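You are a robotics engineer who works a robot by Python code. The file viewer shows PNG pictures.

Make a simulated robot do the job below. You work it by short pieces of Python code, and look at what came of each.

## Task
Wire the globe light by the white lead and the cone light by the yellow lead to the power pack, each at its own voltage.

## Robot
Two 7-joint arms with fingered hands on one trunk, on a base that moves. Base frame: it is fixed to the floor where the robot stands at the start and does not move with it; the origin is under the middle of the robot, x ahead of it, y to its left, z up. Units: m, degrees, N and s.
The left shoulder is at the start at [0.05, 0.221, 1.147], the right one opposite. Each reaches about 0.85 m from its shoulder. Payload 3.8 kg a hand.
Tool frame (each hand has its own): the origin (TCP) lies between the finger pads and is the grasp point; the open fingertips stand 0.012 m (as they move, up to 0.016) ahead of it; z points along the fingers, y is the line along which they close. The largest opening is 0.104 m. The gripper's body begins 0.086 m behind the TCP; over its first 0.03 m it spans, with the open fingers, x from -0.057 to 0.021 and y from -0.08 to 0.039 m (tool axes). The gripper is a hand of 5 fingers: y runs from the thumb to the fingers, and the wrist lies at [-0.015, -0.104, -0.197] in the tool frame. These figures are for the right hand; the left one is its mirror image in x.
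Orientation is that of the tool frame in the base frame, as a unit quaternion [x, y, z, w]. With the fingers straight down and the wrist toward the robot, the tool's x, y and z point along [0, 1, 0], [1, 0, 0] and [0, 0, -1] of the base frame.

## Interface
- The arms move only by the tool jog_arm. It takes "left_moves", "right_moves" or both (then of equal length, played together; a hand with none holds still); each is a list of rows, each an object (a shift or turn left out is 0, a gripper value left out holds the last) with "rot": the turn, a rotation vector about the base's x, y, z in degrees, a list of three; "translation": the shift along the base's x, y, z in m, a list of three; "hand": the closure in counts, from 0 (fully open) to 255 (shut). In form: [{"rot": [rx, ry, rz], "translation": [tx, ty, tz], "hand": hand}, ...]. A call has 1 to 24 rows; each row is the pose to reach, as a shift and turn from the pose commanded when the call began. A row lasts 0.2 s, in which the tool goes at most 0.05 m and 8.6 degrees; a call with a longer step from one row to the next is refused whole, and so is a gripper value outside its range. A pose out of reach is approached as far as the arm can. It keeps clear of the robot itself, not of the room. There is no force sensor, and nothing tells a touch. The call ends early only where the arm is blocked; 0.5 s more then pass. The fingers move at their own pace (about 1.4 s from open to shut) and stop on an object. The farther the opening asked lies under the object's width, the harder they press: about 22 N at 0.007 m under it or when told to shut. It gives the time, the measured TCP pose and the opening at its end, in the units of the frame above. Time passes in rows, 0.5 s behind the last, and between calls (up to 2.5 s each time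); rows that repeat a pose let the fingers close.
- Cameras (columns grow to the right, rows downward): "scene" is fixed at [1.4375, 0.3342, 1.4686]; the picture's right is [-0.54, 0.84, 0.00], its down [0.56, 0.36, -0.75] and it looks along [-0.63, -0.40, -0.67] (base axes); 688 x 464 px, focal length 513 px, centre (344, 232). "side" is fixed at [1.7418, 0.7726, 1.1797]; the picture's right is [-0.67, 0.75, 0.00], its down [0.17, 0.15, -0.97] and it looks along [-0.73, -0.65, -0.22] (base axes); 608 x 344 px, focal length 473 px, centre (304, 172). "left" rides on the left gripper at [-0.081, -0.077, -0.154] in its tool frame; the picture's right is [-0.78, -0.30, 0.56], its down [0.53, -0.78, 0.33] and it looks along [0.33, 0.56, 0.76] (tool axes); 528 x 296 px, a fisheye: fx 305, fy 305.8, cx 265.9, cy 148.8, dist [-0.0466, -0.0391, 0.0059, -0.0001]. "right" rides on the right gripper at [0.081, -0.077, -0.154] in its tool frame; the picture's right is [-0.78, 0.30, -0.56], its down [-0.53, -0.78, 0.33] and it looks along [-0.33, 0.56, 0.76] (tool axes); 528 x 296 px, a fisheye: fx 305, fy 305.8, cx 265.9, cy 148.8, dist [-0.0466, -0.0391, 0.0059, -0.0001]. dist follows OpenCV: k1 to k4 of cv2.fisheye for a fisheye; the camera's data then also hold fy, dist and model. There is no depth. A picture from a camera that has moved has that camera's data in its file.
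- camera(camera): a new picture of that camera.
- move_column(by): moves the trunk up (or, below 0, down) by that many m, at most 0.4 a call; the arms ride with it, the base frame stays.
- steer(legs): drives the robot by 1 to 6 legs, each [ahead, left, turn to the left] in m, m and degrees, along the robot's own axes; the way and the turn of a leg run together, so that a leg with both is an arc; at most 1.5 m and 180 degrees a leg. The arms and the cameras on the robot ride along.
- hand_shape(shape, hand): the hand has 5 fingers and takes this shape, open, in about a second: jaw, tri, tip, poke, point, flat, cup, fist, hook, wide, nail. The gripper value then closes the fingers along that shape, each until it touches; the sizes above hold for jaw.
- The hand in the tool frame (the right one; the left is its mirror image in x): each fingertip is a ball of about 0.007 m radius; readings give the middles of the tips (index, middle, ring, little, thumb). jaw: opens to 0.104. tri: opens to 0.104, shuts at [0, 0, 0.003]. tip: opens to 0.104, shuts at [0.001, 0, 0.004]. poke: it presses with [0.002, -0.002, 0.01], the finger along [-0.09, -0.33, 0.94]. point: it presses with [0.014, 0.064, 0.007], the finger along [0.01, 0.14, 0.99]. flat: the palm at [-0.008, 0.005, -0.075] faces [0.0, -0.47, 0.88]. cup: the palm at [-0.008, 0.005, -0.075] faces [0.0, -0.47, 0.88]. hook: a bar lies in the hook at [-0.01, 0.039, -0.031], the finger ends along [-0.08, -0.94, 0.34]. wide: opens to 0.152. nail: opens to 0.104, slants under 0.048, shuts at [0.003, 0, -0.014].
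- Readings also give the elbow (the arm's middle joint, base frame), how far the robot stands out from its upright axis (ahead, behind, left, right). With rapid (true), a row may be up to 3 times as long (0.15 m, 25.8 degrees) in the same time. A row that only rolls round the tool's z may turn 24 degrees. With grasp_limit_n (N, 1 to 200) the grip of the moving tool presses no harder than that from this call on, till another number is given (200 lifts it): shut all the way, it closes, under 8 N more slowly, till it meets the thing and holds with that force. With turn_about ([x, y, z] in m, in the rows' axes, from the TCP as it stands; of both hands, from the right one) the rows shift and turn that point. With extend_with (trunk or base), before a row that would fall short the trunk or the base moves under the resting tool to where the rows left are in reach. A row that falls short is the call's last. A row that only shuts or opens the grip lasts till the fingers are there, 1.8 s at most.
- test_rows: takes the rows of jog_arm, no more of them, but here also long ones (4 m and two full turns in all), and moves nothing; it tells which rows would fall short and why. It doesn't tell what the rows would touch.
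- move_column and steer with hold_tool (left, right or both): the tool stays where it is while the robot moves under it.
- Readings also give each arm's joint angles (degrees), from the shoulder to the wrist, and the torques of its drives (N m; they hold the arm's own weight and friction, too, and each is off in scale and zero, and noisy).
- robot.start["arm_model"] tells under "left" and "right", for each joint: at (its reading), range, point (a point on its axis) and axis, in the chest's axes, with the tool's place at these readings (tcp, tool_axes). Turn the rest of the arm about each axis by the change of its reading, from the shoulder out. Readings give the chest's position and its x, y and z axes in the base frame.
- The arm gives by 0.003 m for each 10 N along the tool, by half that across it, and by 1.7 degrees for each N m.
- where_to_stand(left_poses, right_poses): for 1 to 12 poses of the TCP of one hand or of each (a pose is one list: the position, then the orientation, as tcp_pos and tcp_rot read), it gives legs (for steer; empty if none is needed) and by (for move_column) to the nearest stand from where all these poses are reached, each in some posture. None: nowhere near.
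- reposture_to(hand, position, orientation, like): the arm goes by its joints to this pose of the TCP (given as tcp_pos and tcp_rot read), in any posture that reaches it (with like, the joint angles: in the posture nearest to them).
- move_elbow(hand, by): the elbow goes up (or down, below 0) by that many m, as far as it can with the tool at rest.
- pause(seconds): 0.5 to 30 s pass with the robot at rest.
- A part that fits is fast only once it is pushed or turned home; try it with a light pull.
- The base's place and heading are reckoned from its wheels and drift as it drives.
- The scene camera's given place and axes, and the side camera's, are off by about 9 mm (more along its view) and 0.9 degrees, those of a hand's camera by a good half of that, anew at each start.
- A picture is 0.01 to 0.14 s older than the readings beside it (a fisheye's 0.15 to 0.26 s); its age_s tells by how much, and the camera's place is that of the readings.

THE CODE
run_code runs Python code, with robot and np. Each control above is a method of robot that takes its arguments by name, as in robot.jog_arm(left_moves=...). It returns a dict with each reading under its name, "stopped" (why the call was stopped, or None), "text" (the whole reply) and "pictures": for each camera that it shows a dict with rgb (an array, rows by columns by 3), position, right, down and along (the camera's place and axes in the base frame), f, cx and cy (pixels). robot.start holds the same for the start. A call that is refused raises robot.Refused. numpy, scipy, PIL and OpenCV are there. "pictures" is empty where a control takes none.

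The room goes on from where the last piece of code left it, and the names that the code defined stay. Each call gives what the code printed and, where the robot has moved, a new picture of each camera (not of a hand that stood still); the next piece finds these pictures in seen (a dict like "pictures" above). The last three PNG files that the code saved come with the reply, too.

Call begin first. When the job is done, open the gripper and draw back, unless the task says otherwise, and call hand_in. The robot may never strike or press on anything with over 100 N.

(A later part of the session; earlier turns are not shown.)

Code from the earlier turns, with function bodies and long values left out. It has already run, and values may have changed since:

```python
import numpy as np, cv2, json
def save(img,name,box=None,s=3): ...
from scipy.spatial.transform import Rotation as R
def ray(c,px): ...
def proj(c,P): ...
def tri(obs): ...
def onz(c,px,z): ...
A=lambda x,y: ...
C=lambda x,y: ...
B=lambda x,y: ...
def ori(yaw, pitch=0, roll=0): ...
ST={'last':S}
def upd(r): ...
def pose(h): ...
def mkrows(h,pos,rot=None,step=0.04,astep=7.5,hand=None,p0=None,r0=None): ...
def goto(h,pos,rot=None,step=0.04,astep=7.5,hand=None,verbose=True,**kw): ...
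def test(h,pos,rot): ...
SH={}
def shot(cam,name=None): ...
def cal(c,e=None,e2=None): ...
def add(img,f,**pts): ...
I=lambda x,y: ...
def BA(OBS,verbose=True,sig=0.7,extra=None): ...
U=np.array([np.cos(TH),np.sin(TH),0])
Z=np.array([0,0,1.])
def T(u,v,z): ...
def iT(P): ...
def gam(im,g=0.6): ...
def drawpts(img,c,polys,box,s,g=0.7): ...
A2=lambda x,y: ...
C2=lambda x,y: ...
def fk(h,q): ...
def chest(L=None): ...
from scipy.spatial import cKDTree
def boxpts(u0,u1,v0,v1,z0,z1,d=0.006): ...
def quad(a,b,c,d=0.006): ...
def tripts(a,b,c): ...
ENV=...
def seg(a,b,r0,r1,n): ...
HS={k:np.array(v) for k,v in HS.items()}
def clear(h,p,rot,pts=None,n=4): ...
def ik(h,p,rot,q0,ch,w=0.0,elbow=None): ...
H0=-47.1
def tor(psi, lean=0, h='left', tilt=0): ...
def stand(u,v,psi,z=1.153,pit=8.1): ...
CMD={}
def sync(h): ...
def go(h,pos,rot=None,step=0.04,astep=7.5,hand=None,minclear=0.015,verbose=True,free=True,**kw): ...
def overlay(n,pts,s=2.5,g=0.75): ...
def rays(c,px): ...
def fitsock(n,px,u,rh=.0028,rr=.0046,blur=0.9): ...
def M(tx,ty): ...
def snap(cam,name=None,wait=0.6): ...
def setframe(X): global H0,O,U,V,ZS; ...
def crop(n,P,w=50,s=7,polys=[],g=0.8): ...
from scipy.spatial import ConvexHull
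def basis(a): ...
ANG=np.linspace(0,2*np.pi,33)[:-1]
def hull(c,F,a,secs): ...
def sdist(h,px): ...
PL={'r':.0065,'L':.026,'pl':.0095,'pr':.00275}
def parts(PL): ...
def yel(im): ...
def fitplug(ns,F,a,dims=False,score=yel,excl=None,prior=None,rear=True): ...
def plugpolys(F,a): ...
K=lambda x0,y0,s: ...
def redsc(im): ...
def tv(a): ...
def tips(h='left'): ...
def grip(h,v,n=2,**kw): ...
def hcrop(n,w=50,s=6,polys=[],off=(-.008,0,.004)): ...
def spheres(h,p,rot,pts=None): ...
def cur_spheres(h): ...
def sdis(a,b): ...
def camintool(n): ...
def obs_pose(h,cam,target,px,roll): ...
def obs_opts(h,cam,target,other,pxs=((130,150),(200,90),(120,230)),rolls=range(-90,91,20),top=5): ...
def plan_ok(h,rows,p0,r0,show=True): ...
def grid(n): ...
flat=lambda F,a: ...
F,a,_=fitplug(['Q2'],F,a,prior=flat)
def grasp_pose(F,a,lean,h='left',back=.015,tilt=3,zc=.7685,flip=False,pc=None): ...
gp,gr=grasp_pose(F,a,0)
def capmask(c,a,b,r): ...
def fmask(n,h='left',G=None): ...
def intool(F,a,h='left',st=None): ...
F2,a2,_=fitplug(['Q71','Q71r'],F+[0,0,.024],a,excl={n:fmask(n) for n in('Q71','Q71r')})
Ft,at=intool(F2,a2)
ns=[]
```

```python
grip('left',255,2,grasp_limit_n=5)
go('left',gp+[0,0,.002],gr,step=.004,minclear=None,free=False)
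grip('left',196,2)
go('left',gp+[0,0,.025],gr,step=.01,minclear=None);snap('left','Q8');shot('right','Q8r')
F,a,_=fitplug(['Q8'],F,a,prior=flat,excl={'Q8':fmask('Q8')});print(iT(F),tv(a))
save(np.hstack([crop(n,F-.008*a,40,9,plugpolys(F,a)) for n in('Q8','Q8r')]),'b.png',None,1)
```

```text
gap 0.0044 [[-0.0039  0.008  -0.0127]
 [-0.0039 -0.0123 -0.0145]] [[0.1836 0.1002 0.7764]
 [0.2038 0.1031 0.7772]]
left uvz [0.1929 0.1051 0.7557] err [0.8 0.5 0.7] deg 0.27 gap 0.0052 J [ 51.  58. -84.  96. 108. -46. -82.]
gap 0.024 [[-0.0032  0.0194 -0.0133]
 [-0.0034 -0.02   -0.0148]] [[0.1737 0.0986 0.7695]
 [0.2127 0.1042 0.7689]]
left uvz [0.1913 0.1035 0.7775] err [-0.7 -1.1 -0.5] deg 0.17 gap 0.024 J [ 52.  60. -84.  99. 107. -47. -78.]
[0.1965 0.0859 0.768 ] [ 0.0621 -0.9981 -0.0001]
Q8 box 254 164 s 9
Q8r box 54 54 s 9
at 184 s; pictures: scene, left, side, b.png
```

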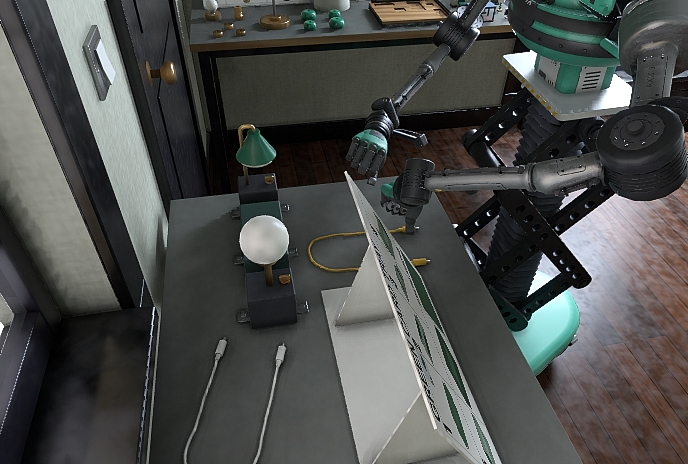

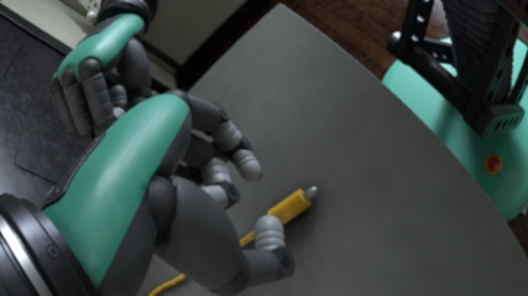

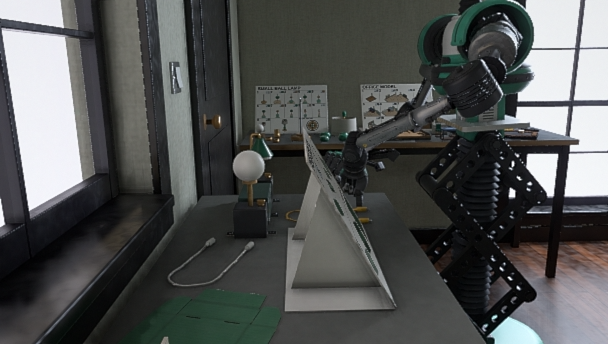

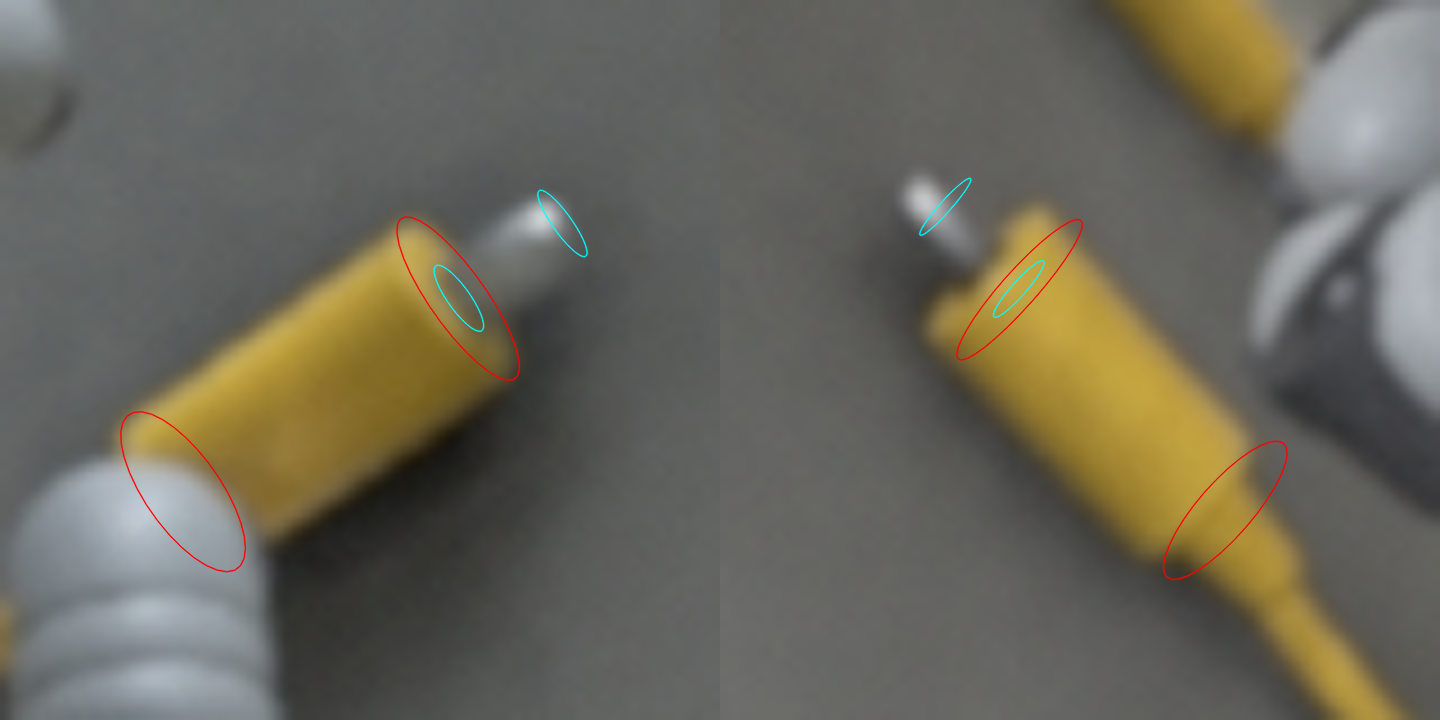

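```python
upd(robot.hand_shape(shape='tri',hand='left')) if False else None
go('left',gp+[0,0,.05],gr,minclear=None)
upd(robot.hand_shape(shape='tri',hand='left'));grip('left',192,1)
PCT=np.array([0,.0005,.0025])
gp,gr=grasp_pose(F,a,0,back=.0145,tilt=3,zc=.7675,pc=PCT)
go('left',gp+[0,0,.01],gr,step=.01,minclear=None)
go('left',gp+[0,0,.002],gr,step=.004,minclear=None)
go('left',gp+[0,0,-.001],gr,step=.004,minclear=None,free=False);print(*tips())
grip('left',255,2,grasp_limit_n=5);snap('left','G1');shot('right','G1r');print(ST['last']['left_finger_gap'],ST['last']['left_fingertips'])
go('left',gp+[0,0,.012],gr,step=.004,minclear=None);snap('left','G2');shot('right','G2r');print(ST['last']['left_finger_gap'],ST['last']['left_fingertips'])
ns=['G1','G2']
save(np.vstack([np.hstack([hcrop(n) for n in ns]),np.hstack([crop(n+'r',F-.012*a+[0,0,.01],50,6) for n in ns])]),'b.png',None,1)
```

```text
left uvz [0.1905 0.1036 0.8025] err [-1.5 -1.  -0.5] deg 0.34 gap 0.024 J [ 54.  62. -82. 103. 107. -49. -76.]
gap 0.0272 [[-0.0081  0.0187  0.0044]
 [-0.0006 -0.0208  0.0027]] [[0.1732 0.0927 0.7992]
 [0.2112 0.1059 0.7988]]
left uvz [0.1972 0.0992 0.781 ] err [ 1.  -1.2  1. ] deg 0.13 gap 0.0266 J [ 53.  63. -85. 102. 107. -43. -74.]
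left uvz [0.1965 0.1006 0.773 ] err [0.3 0.2 1. ] deg 0.15 gap 0.0269 J [ 52.  62. -85. 101. 107. -43. -75.]
left uvz [0.1966 0.1001 0.7728] err [ 0.4 -0.3  3.8] deg 0.3 gap 0.027 J [ 52.  62. -85. 101. 106. -43. -75.]
[[-0.0074  0.0203  0.0042]
 [-0.0006 -0.0208  0.0027]] [[0.1766 0.0915 0.7696]
 [0.2172 0.1007 0.7691]]
gap 0.0038 [[-0.0076  0.0064  0.0041]
 [ 0.0004 -0.0159  0.0037]] [[0.1919 0.094  0.7695]
 [0.2137 0.1033 0.7689]]
0.0037 [[-0.0076, 0.0064, 0.0041], [0.0087, 0.0054, 0.0042], [0.0251, -0.0062, -0.0629], [0.0364, -0.0053, -0.0689], [0.0004, -0.0159, 0.0037]]
left uvz [0.1962 0.102  0.7814] err [ 0.   1.6 -0.6] deg 0.17 gap 0.003 J [ 53.  62. -85. 102. 107. -44. -74.]
0.0031 [[-0.0076, 0.0064, 0.0041], [0.0084, 0.0072, 0.0041], [0.0248, -0.0061, -0.0637], [0.0364, -0.0053, -0.0689], [0.0001, -0.0152, 0.0042]]
G1 box 237 150 s 6
G2 box 237 150 s 6
G1r box 58 39 s 6
G2r box 58 38 s 6
at 194 s; pictures: scene, left, side, b.png
```

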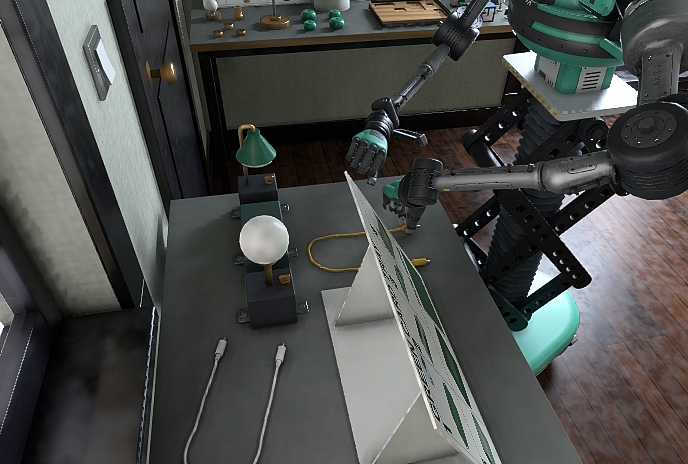

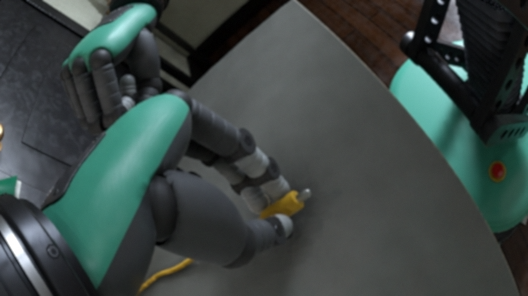

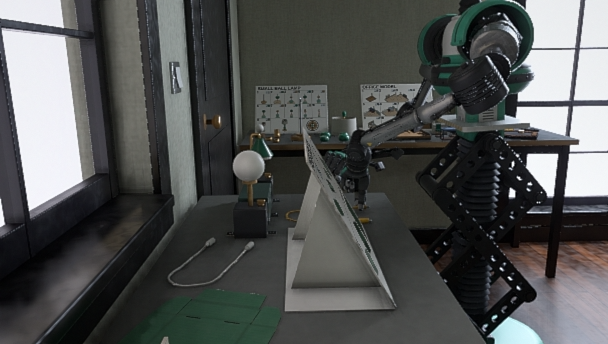

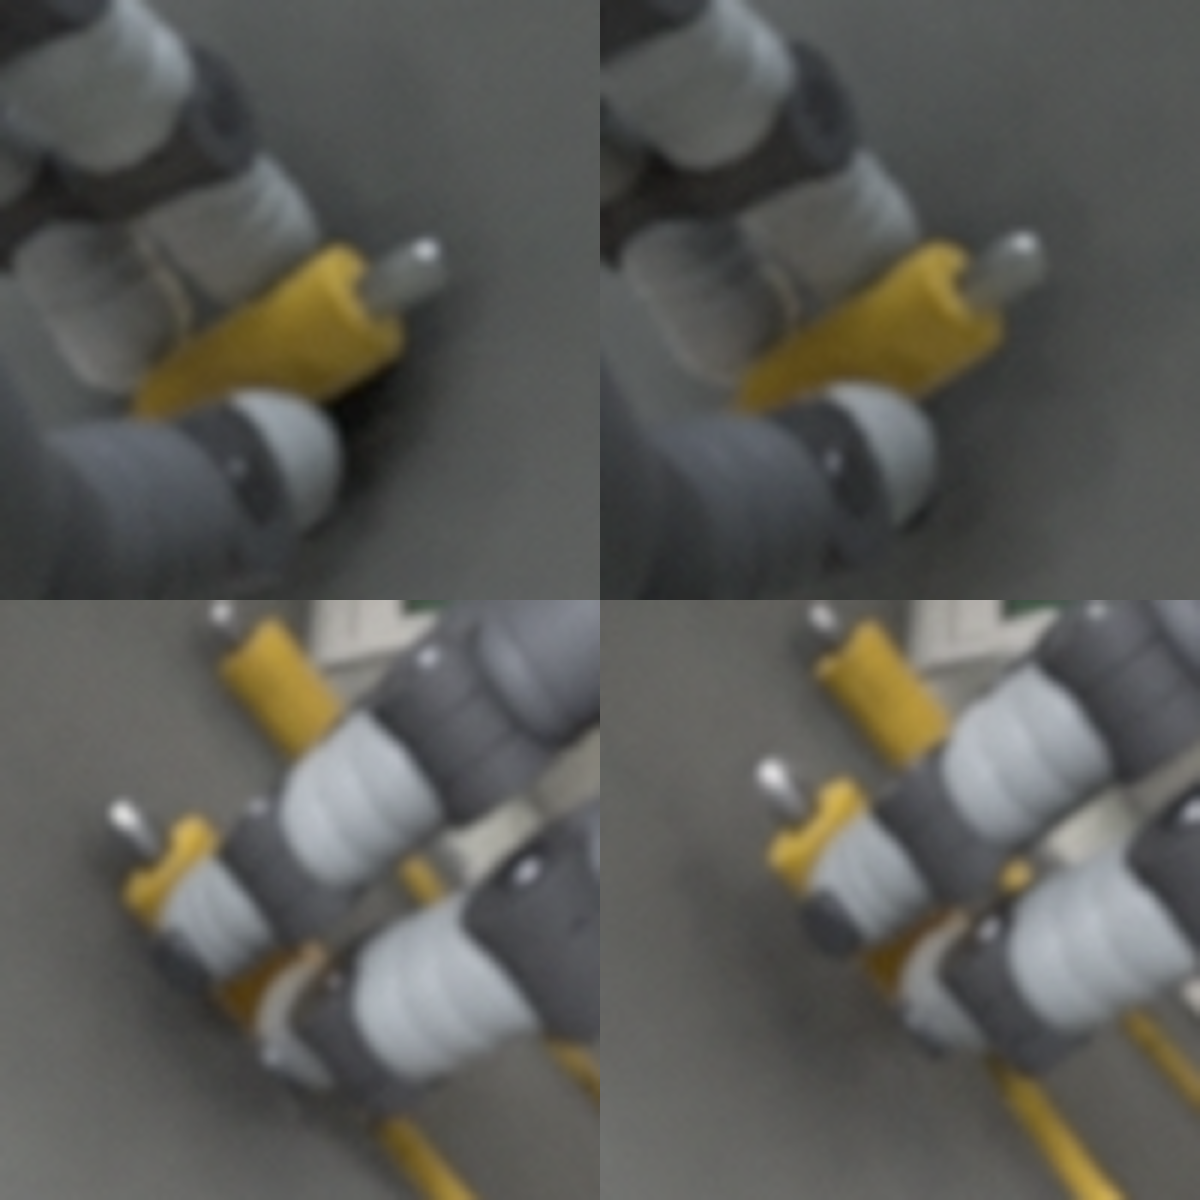

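```python
ns=[]
for f in(8,12,18):
    grip('left',255,2,grasp_limit_n=f);snap('left',f'G{f}',2);shot('right',f'G{f}r');print(f,ST['last']['left_finger_gap'],np.array(ST['last']['left_fingertips'])[[0,1,4]].ravel());ns.append(f'G{f}')
    t=tips()[0]
    if t[0,1]-t[1,1]<.019:break
save(np.vstack([np.hstack([hcrop(n) for n in ns]),np.hstack([crop(n+'r',F-.012*a+[0,0,.01],50,6) for n in ns])]),'b.png',None,1)
```

```text
gap 0.0027 [[-0.0087  0.0071  0.0039]
 [ 0.0001 -0.0152  0.0042]] [[0.1895 0.0927 0.7778]
 [0.2111 0.1029 0.7763]]
8 0.0027 [-0.0087  0.0071  0.0039  0.0085  0.0062  0.0045  0.0001 -0.0152  0.0042]
gap 0.0039 [[-0.0086  0.007   0.004 ]
 [-0.0013 -0.0137  0.0027]] [[0.1896 0.0928 0.7776]
 [0.2098 0.1014 0.7778]]
12 0.0041 [-0.0086  0.007   0.004   0.0109  0.0064  0.0034 -0.0013 -0.0137  0.0027]
gap 0.0001 [[-0.0077  0.0025  0.0033]
 [-0.0002 -0.005   0.0013]] [[0.194  0.094  0.7781]
 [0.2011 0.1019 0.7797]]
18 0.0001 [-0.0071  0.0007  0.0035  0.0096  0.0005  0.0022  0.0001 -0.0066  0.0026]
G8 box 237 150 s 6
G12 box 237 150 s 6
G18 box 235 150 s 6
G8r box 58 38 s 6
G12r box 58 38 s 6
G18r box 58 38 s 6
at 202 s; pictures: scene, left, side, b.png
```

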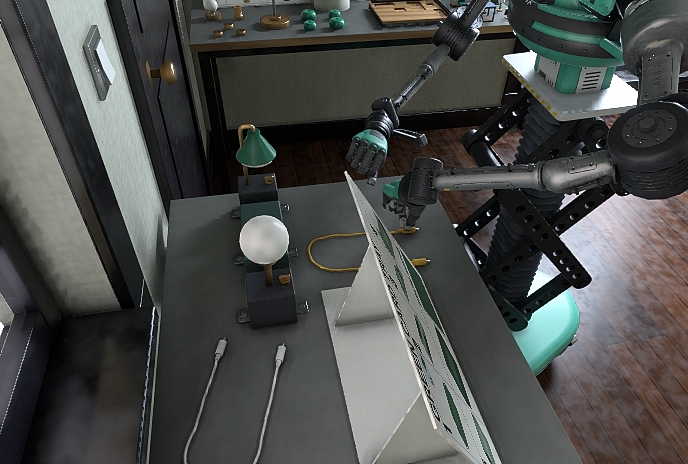

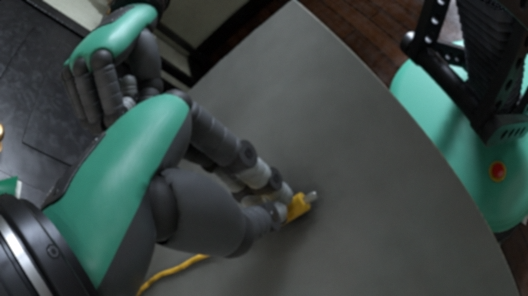

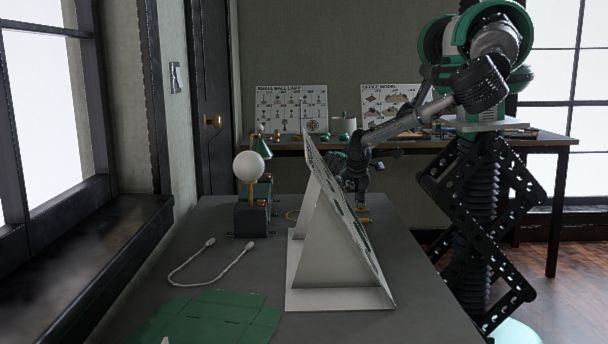

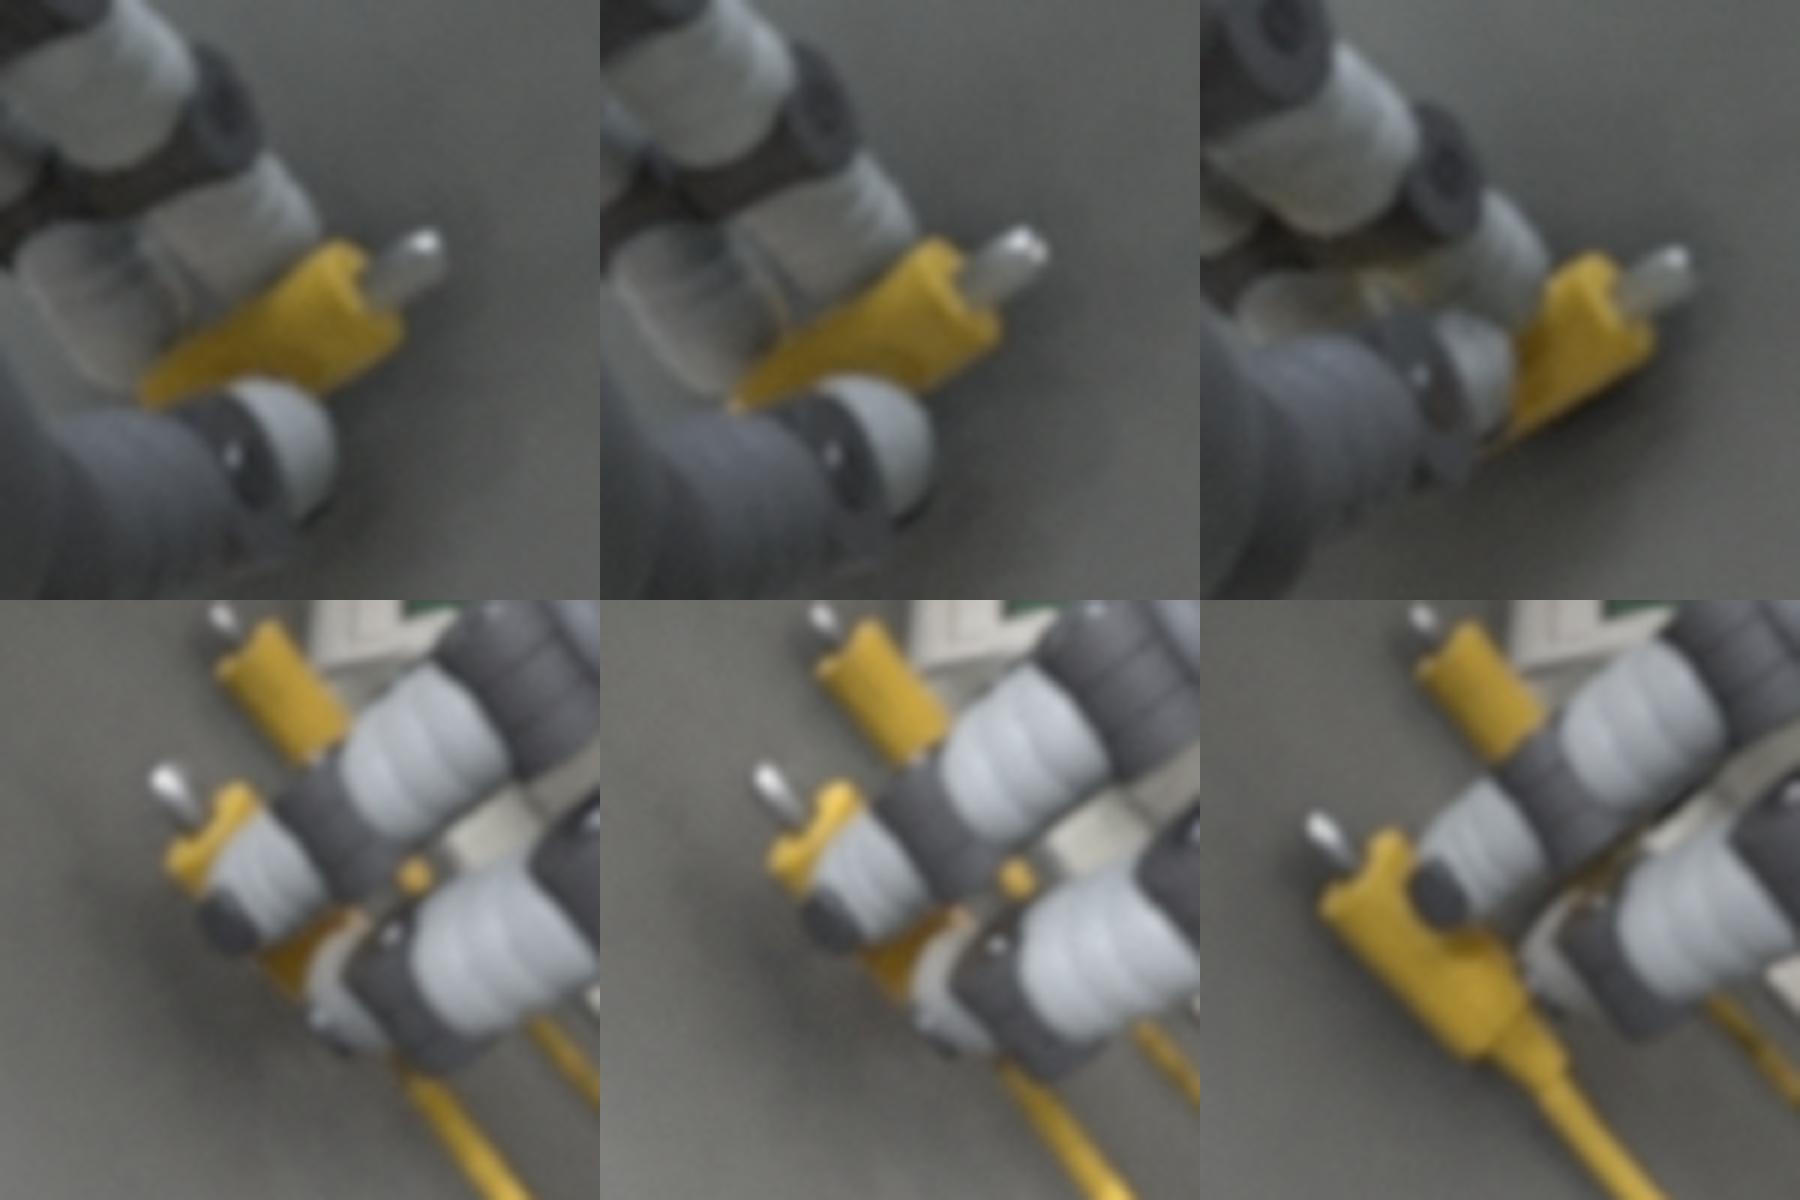

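```python
def pick(F,a,back=.016,force=7,score=yel,h='left',lean=0,tilt=3,flip=False,hover=.022,zc=.7685,name='K',mc=.004):
    gp,gr=grasp_pose(F,a,lean,h,back,tilt,zc,flip,PCT)
    go(h,gp+[0,0,hover],gr,hand=190,minclear=mc);snap(h,name+'0')
    F,a,_=fitplug([name+'0'],F,a,prior=flat,score=score,excl={name+'0':fmask(name+'0',h)});print('plug',iT(F),tv(a))
    im=crop(name+'0',F-.008*a,50,6,plugpolys(F,a))
    gp,gr=grasp_pose(F,a,lean,h,back,tilt,zc,flip,PCT)
    go(h,gp+[0,0,.012],gr,step=.01,minclear=None,verbose=False)
    go(h,gp+[0,0,.003],gr,step=.004,minclear=None,verbose=False)
    go(h,gp+[0,0,-.001],gr,step=.002,minclear=None,free=False);print(*tips(h))
    grip(h,255,2,grasp_limit_n=5);snap(h,name+'1')
    go(h,gp+[0,0,.012],gr,step=.004,minclear=None)
    grip(h,255,2,grasp_limit_n=force);snap(h,name+'2');print(np.array(ST['last'][h+'_fingertips'])[[0,1,4]].ravel())
    save(np.hstack([im,hcrop(name+'1'),hcrop(name+'2')]),'b.png',None,1)
    return F,a,gp,gr
grip('left',190,2)
go('left',gp+[0,0,.03],gr,minclear=None);snap('left','Q9')
F,a,_=fitplug(['Q9'],F,a,prior=flat,excl={'Q9':fmask('Q9')});print(iT(F),tv(a))
F,a,gp,gr=pick(F,a)
```

```text
gap 0.0263 [[-0.0084  0.0199  0.0038]
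 [ 0.0005 -0.0207  0.0029]] [[0.1774 0.093  0.7786]
 [0.2173 0.1045 0.7774]]
left uvz [0.1954 0.0989 0.799 ] err [-0.8 -1.5 -1. ] deg 0.17 gap 0.0264 J [ 54.  64. -84. 105. 106. -45. -72.]
[0.1966 0.0868 0.768 ] [ 0.0289 -0.9996 -0.0001]
left uvz [0.1963 0.1032 0.7931] err [-0.5  0.4  0.1] deg 0.53 gap 0.0264 J [ 53.  64. -84. 104. 106. -44. -71.]
plug [0.1974 0.0867 0.768 ] [ 0.048  -0.9988 -0.0001]
K0 box 253 160 s 6
left uvz [0.1976 0.1034 0.7736] err [0.3 0.7 3.6] deg 0.26 gap 0.0269 J [ 51.  62. -84. 101. 106. -43. -74.]
[[-0.0084  0.0199  0.0038]
 [-0.0002 -0.0212  0.0033]] [[0.178  0.0941 0.7708]
 [0.2186 0.1042 0.7692]]
gap 0.006 [[-0.0088  0.0074  0.0037]
 [-0.0006 -0.0139  0.0033]] [[0.1908 0.0954 0.7701]
 [0.2117 0.1045 0.7695]]
left uvz [0.1985 0.1031 0.7829] err [ 1.2  0.4 -0.1] deg 0.14 gap 0.0059 J [ 52.  63. -83. 102. 106. -44. -73.]
gap 0.0051 [[-0.0091  0.007   0.0042]
 [-0.0006 -0.0139  0.0033]] [[0.1915 0.0937 0.7789]
 [0.212  0.1031 0.7787]]
[-0.0089  0.0072  0.0041  0.0087  0.0075  0.0043 -0.0006 -0.0139  0.0033]
K1 box 232 152 s 6
K2 box 237 150 s 6
at 213 s; pictures: scene, left, side, b.png
```

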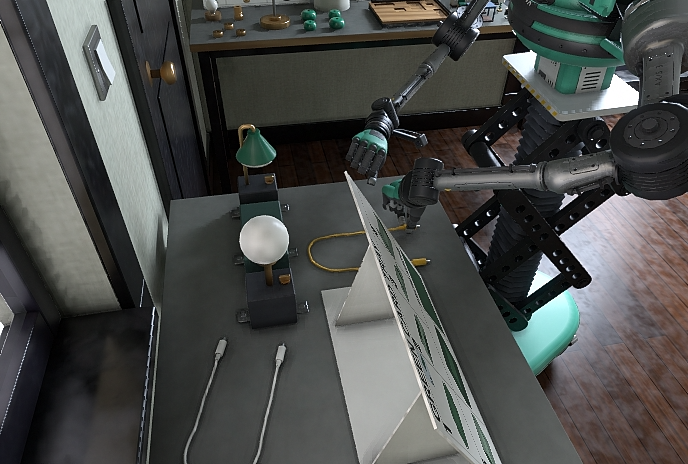

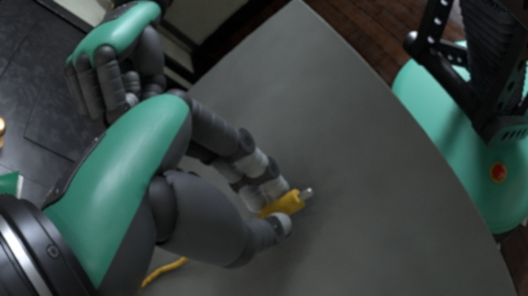

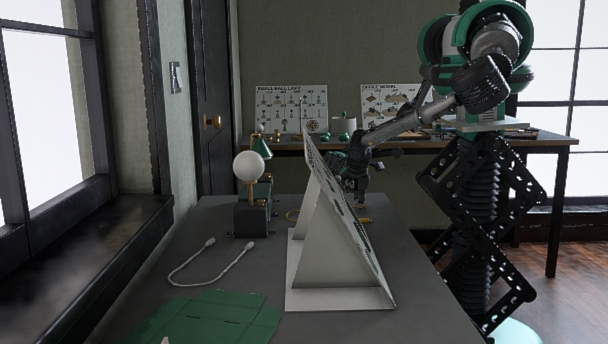

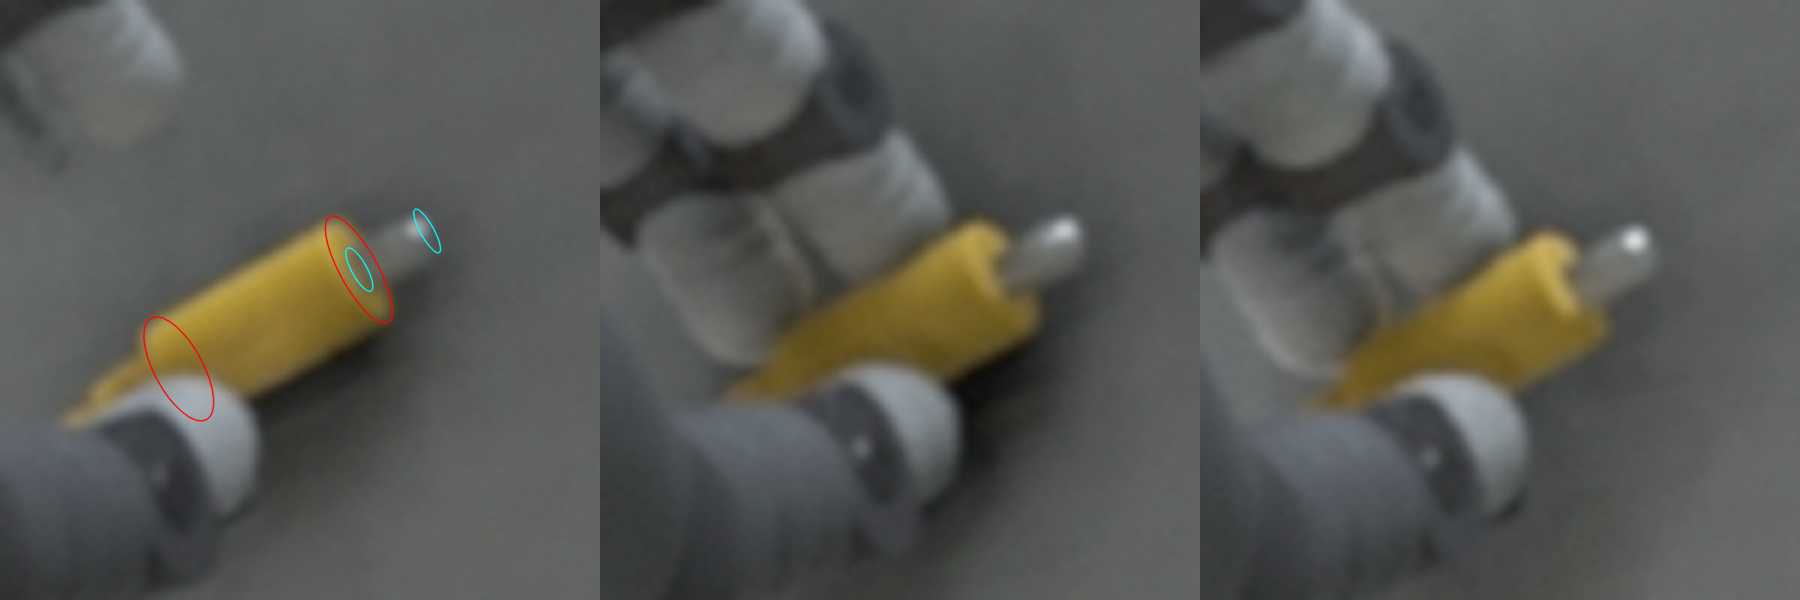

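```python
pr,rr=CMD['right']
go('right',pr-.17*U+.05*Z,rr)
go('left',gp+[0,0,.05],gr,step=.01,minclear=.01)
go('left',T(.17,.14,.83),tor(-30,0,tilt=3),step=.012,astep=5);snap('left','C1')
go('left',T(.17,.20,.83),tor(30,0,tilt=3),step=.012,astep=5);snap('left','C2');print(*tips())
save(np.hstack([hcrop(n) for n in('K2','C1','C2')]),'b.png',None,1)
```

```text
right uvz [-0.0634  0.1849  0.87  ] err [ 0.3  0.9 -0.3] deg 0.05 gap 0.0002 J [  8.  49. -35. 100. -34.  31.  52.]
left uvz [0.1979 0.1019 0.8217] err [ 0.7 -0.8  0.7] deg 0.16 gap 0.0034 J [ 54.  66. -82. 108. 106. -46. -69.]
left uvz [0.1702 0.1412 0.8318] err [0.2 1.2 1.8] deg 0.41 gap 0.0046 J [ 44.  65. -76. 124.  25. -44.  48.]
left uvz [0.1709 0.1997 0.8293] err [ 0.9 -0.3 -0.7] deg 0.22 gap 0.0038 J [ 39.  38. -66. 111.   7. -94.  93.]
[[-0.009   0.007   0.0034]
 [-0.0003 -0.0145  0.004 ]] [[0.1657 0.2108 0.8268]
 [0.1626 0.1879 0.8251]]
K2 box 237 150 s 6
C1 box 235 153 s 6
C2 box 235 151 s 6
at 223 s; pictures: scene, right, left, side, b.png
```

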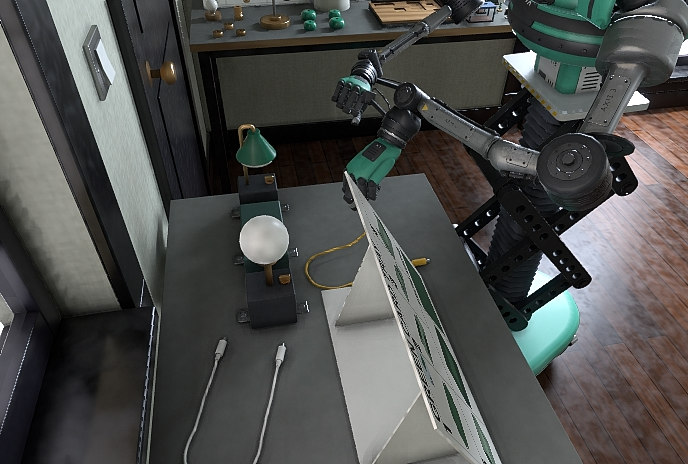

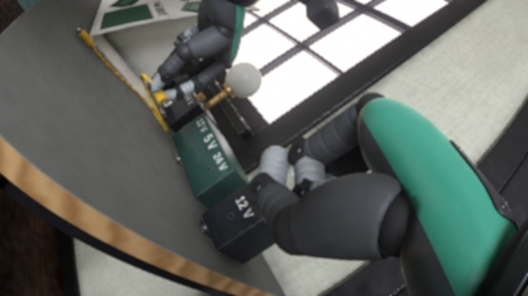

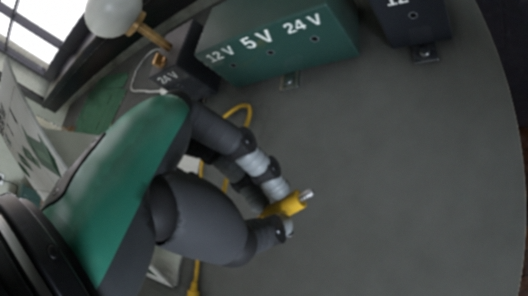

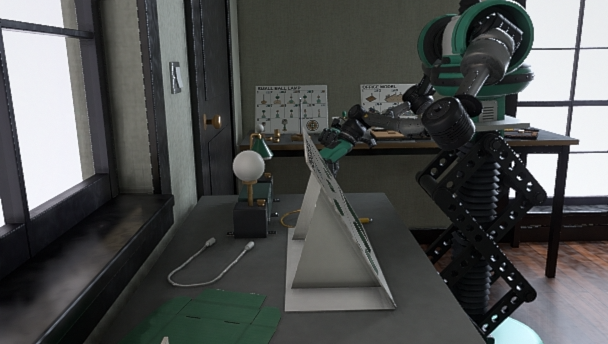

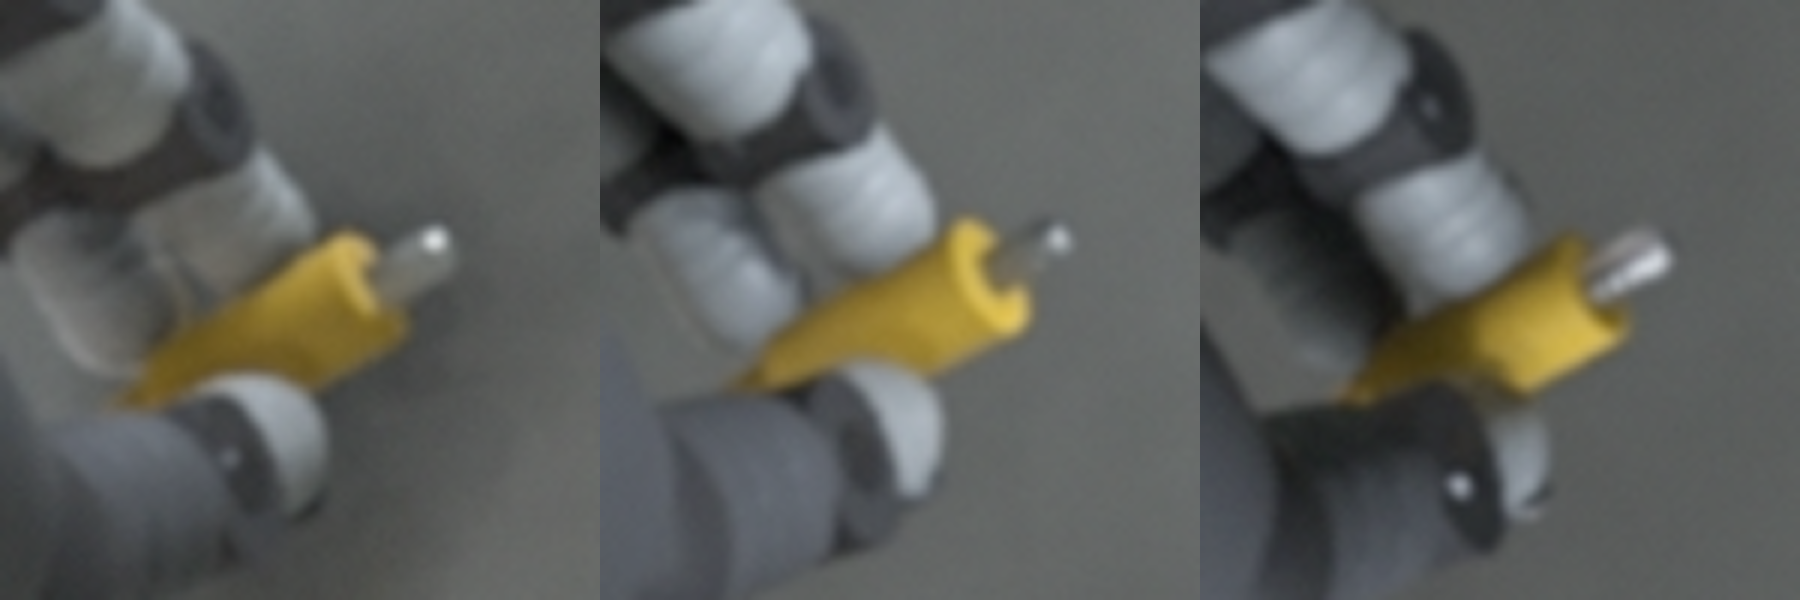

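```python
def circ(u,v,z,r):return np.array([T(u+r*np.cos(t),v+r*np.sin(t),z) for t in np.linspace(0,2*np.pi,40)])
def boxl(u0,u1,v0,v1,z0,z1):
    out=[]
    def ln(a,b):out.append((np.array([T(*(np.array(a)+(np.array(b)-np.array(a))*t)) for t in np.linspace(0,1,8)]),(255,0,0)))
    for z in(z0,z1):ln((u0,v0,z),(u1,v0,z));ln((u0,v0,z),(u0,v1,z));ln((u1,v0,z),(u1,v1,z))
    ln((u0,v1,z1),(u1,v1,z1))
    for u in(u0,u1):ln((u,v0,z0),(u,v0,z1))
    return out
def lin(a,b,col=(0,0,255)):return (np.array([T(*(np.array(a)+(np.array(b)-np.array(a))*t)) for t in np.linspace(0,1,20)]),col)
pol=boxl(.138,.298,.357,.437,.761,.837)+boxl(.043,.103,.357,.427,.761,.837)+boxl(.333,.393,.357,.427,.761,.837)+[(circ(.073,.385,.9,.04),(255,255,0)),(circ(.073,.385,.96,.008),(255,255,0))]
pol+=[lin((.405,.298,.765),(.405,.235,.975)),lin((.405,.298,.765),(.405,.12,.765)),lin((.331,.115,.762),(.331,.267,1.03)),lin((.331,.115,.764),(.331,.306,.764))]
ims=[drawpts(SH[n]['rgb'],cal(SH[n]),pol,(0,0,528,296),1.7) for n in('R4','R3','L9','L6','R1','R7')]
save(np.vstack([np.hstack(ims[i:i+2]) for i in(0,2,4)]),'a.png',None,1)
```

```text
at 223 s; pictures: a.png
```

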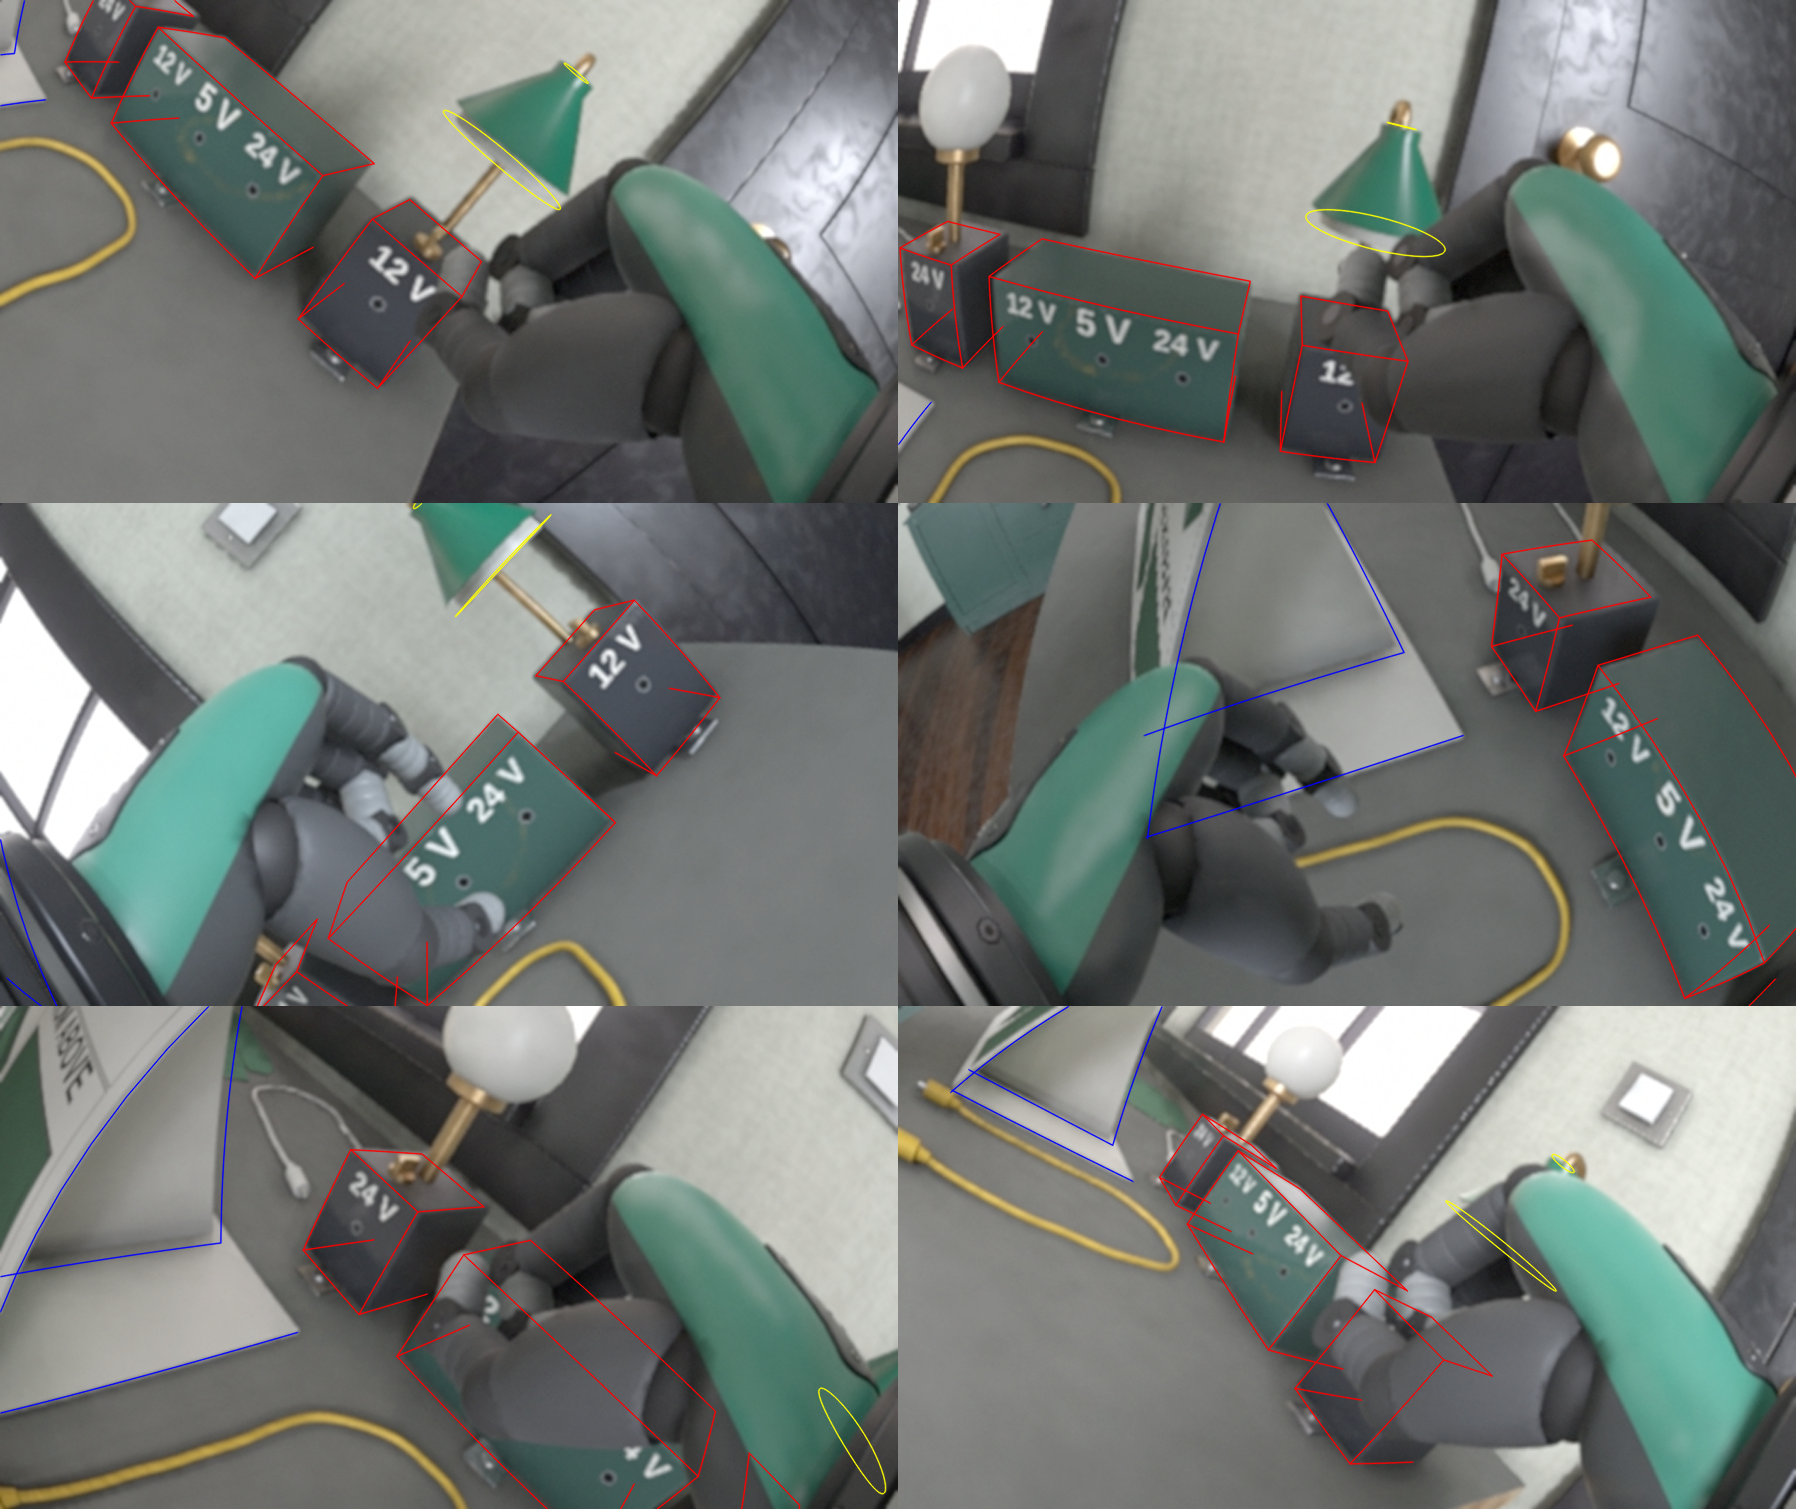

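```python
ENV['pack']=boxpts(.138,.298,.357,.438,.762,.838);ENV['gbase']=boxpts(.333,.393,.357,.428,.762,.838);ENV['cbase']=boxpts(.043,.103,.357,.428,.762,.838)
ENV['cone']=np.vstack([np.array([[.073+r*np.cos(a),.381+r*np.sin(a),z] for z,r in zip(np.linspace(.902,.965,14),np.linspace(.038,.009,14)) for a in np.linspace(0,6.28,40)]),boxpts(.068,.078,.405,.42,.84,.98)])
KD={k:cKDTree(v) for k,v in ENV.items()}
# tri shape: middle finger runs down to the tip as well
HS['mid']=np.array(seg((.010,.022,-.062),(.010,.034,-.022),.011,.009,4))
go('right',T(-.28,.15,.93),ori(H0+35,30))
go('left',T(.03,.20,.825),tor(30,0,tilt=3),step=.012,astep=5);snap('left','C3')
save(shot('scene')['rgb'],'a.png',(220,160,460,320),4)
```

```text
right uvz [-0.2825  0.151   0.9298] err [-2.5  1.  -0.2] deg 0.15 gap 0.0002 J [-61.  74.  36. 118. -27.  16.  89.]
left uvz [0.0284 0.2021 0.8253] err [-1.6  2.1  0.3] deg 0.35 gap 0.004 J [  44.   13.  -72.   93.    2. -101.   96.]
at 229 s; pictures: scene, right, left, side, a.png
```

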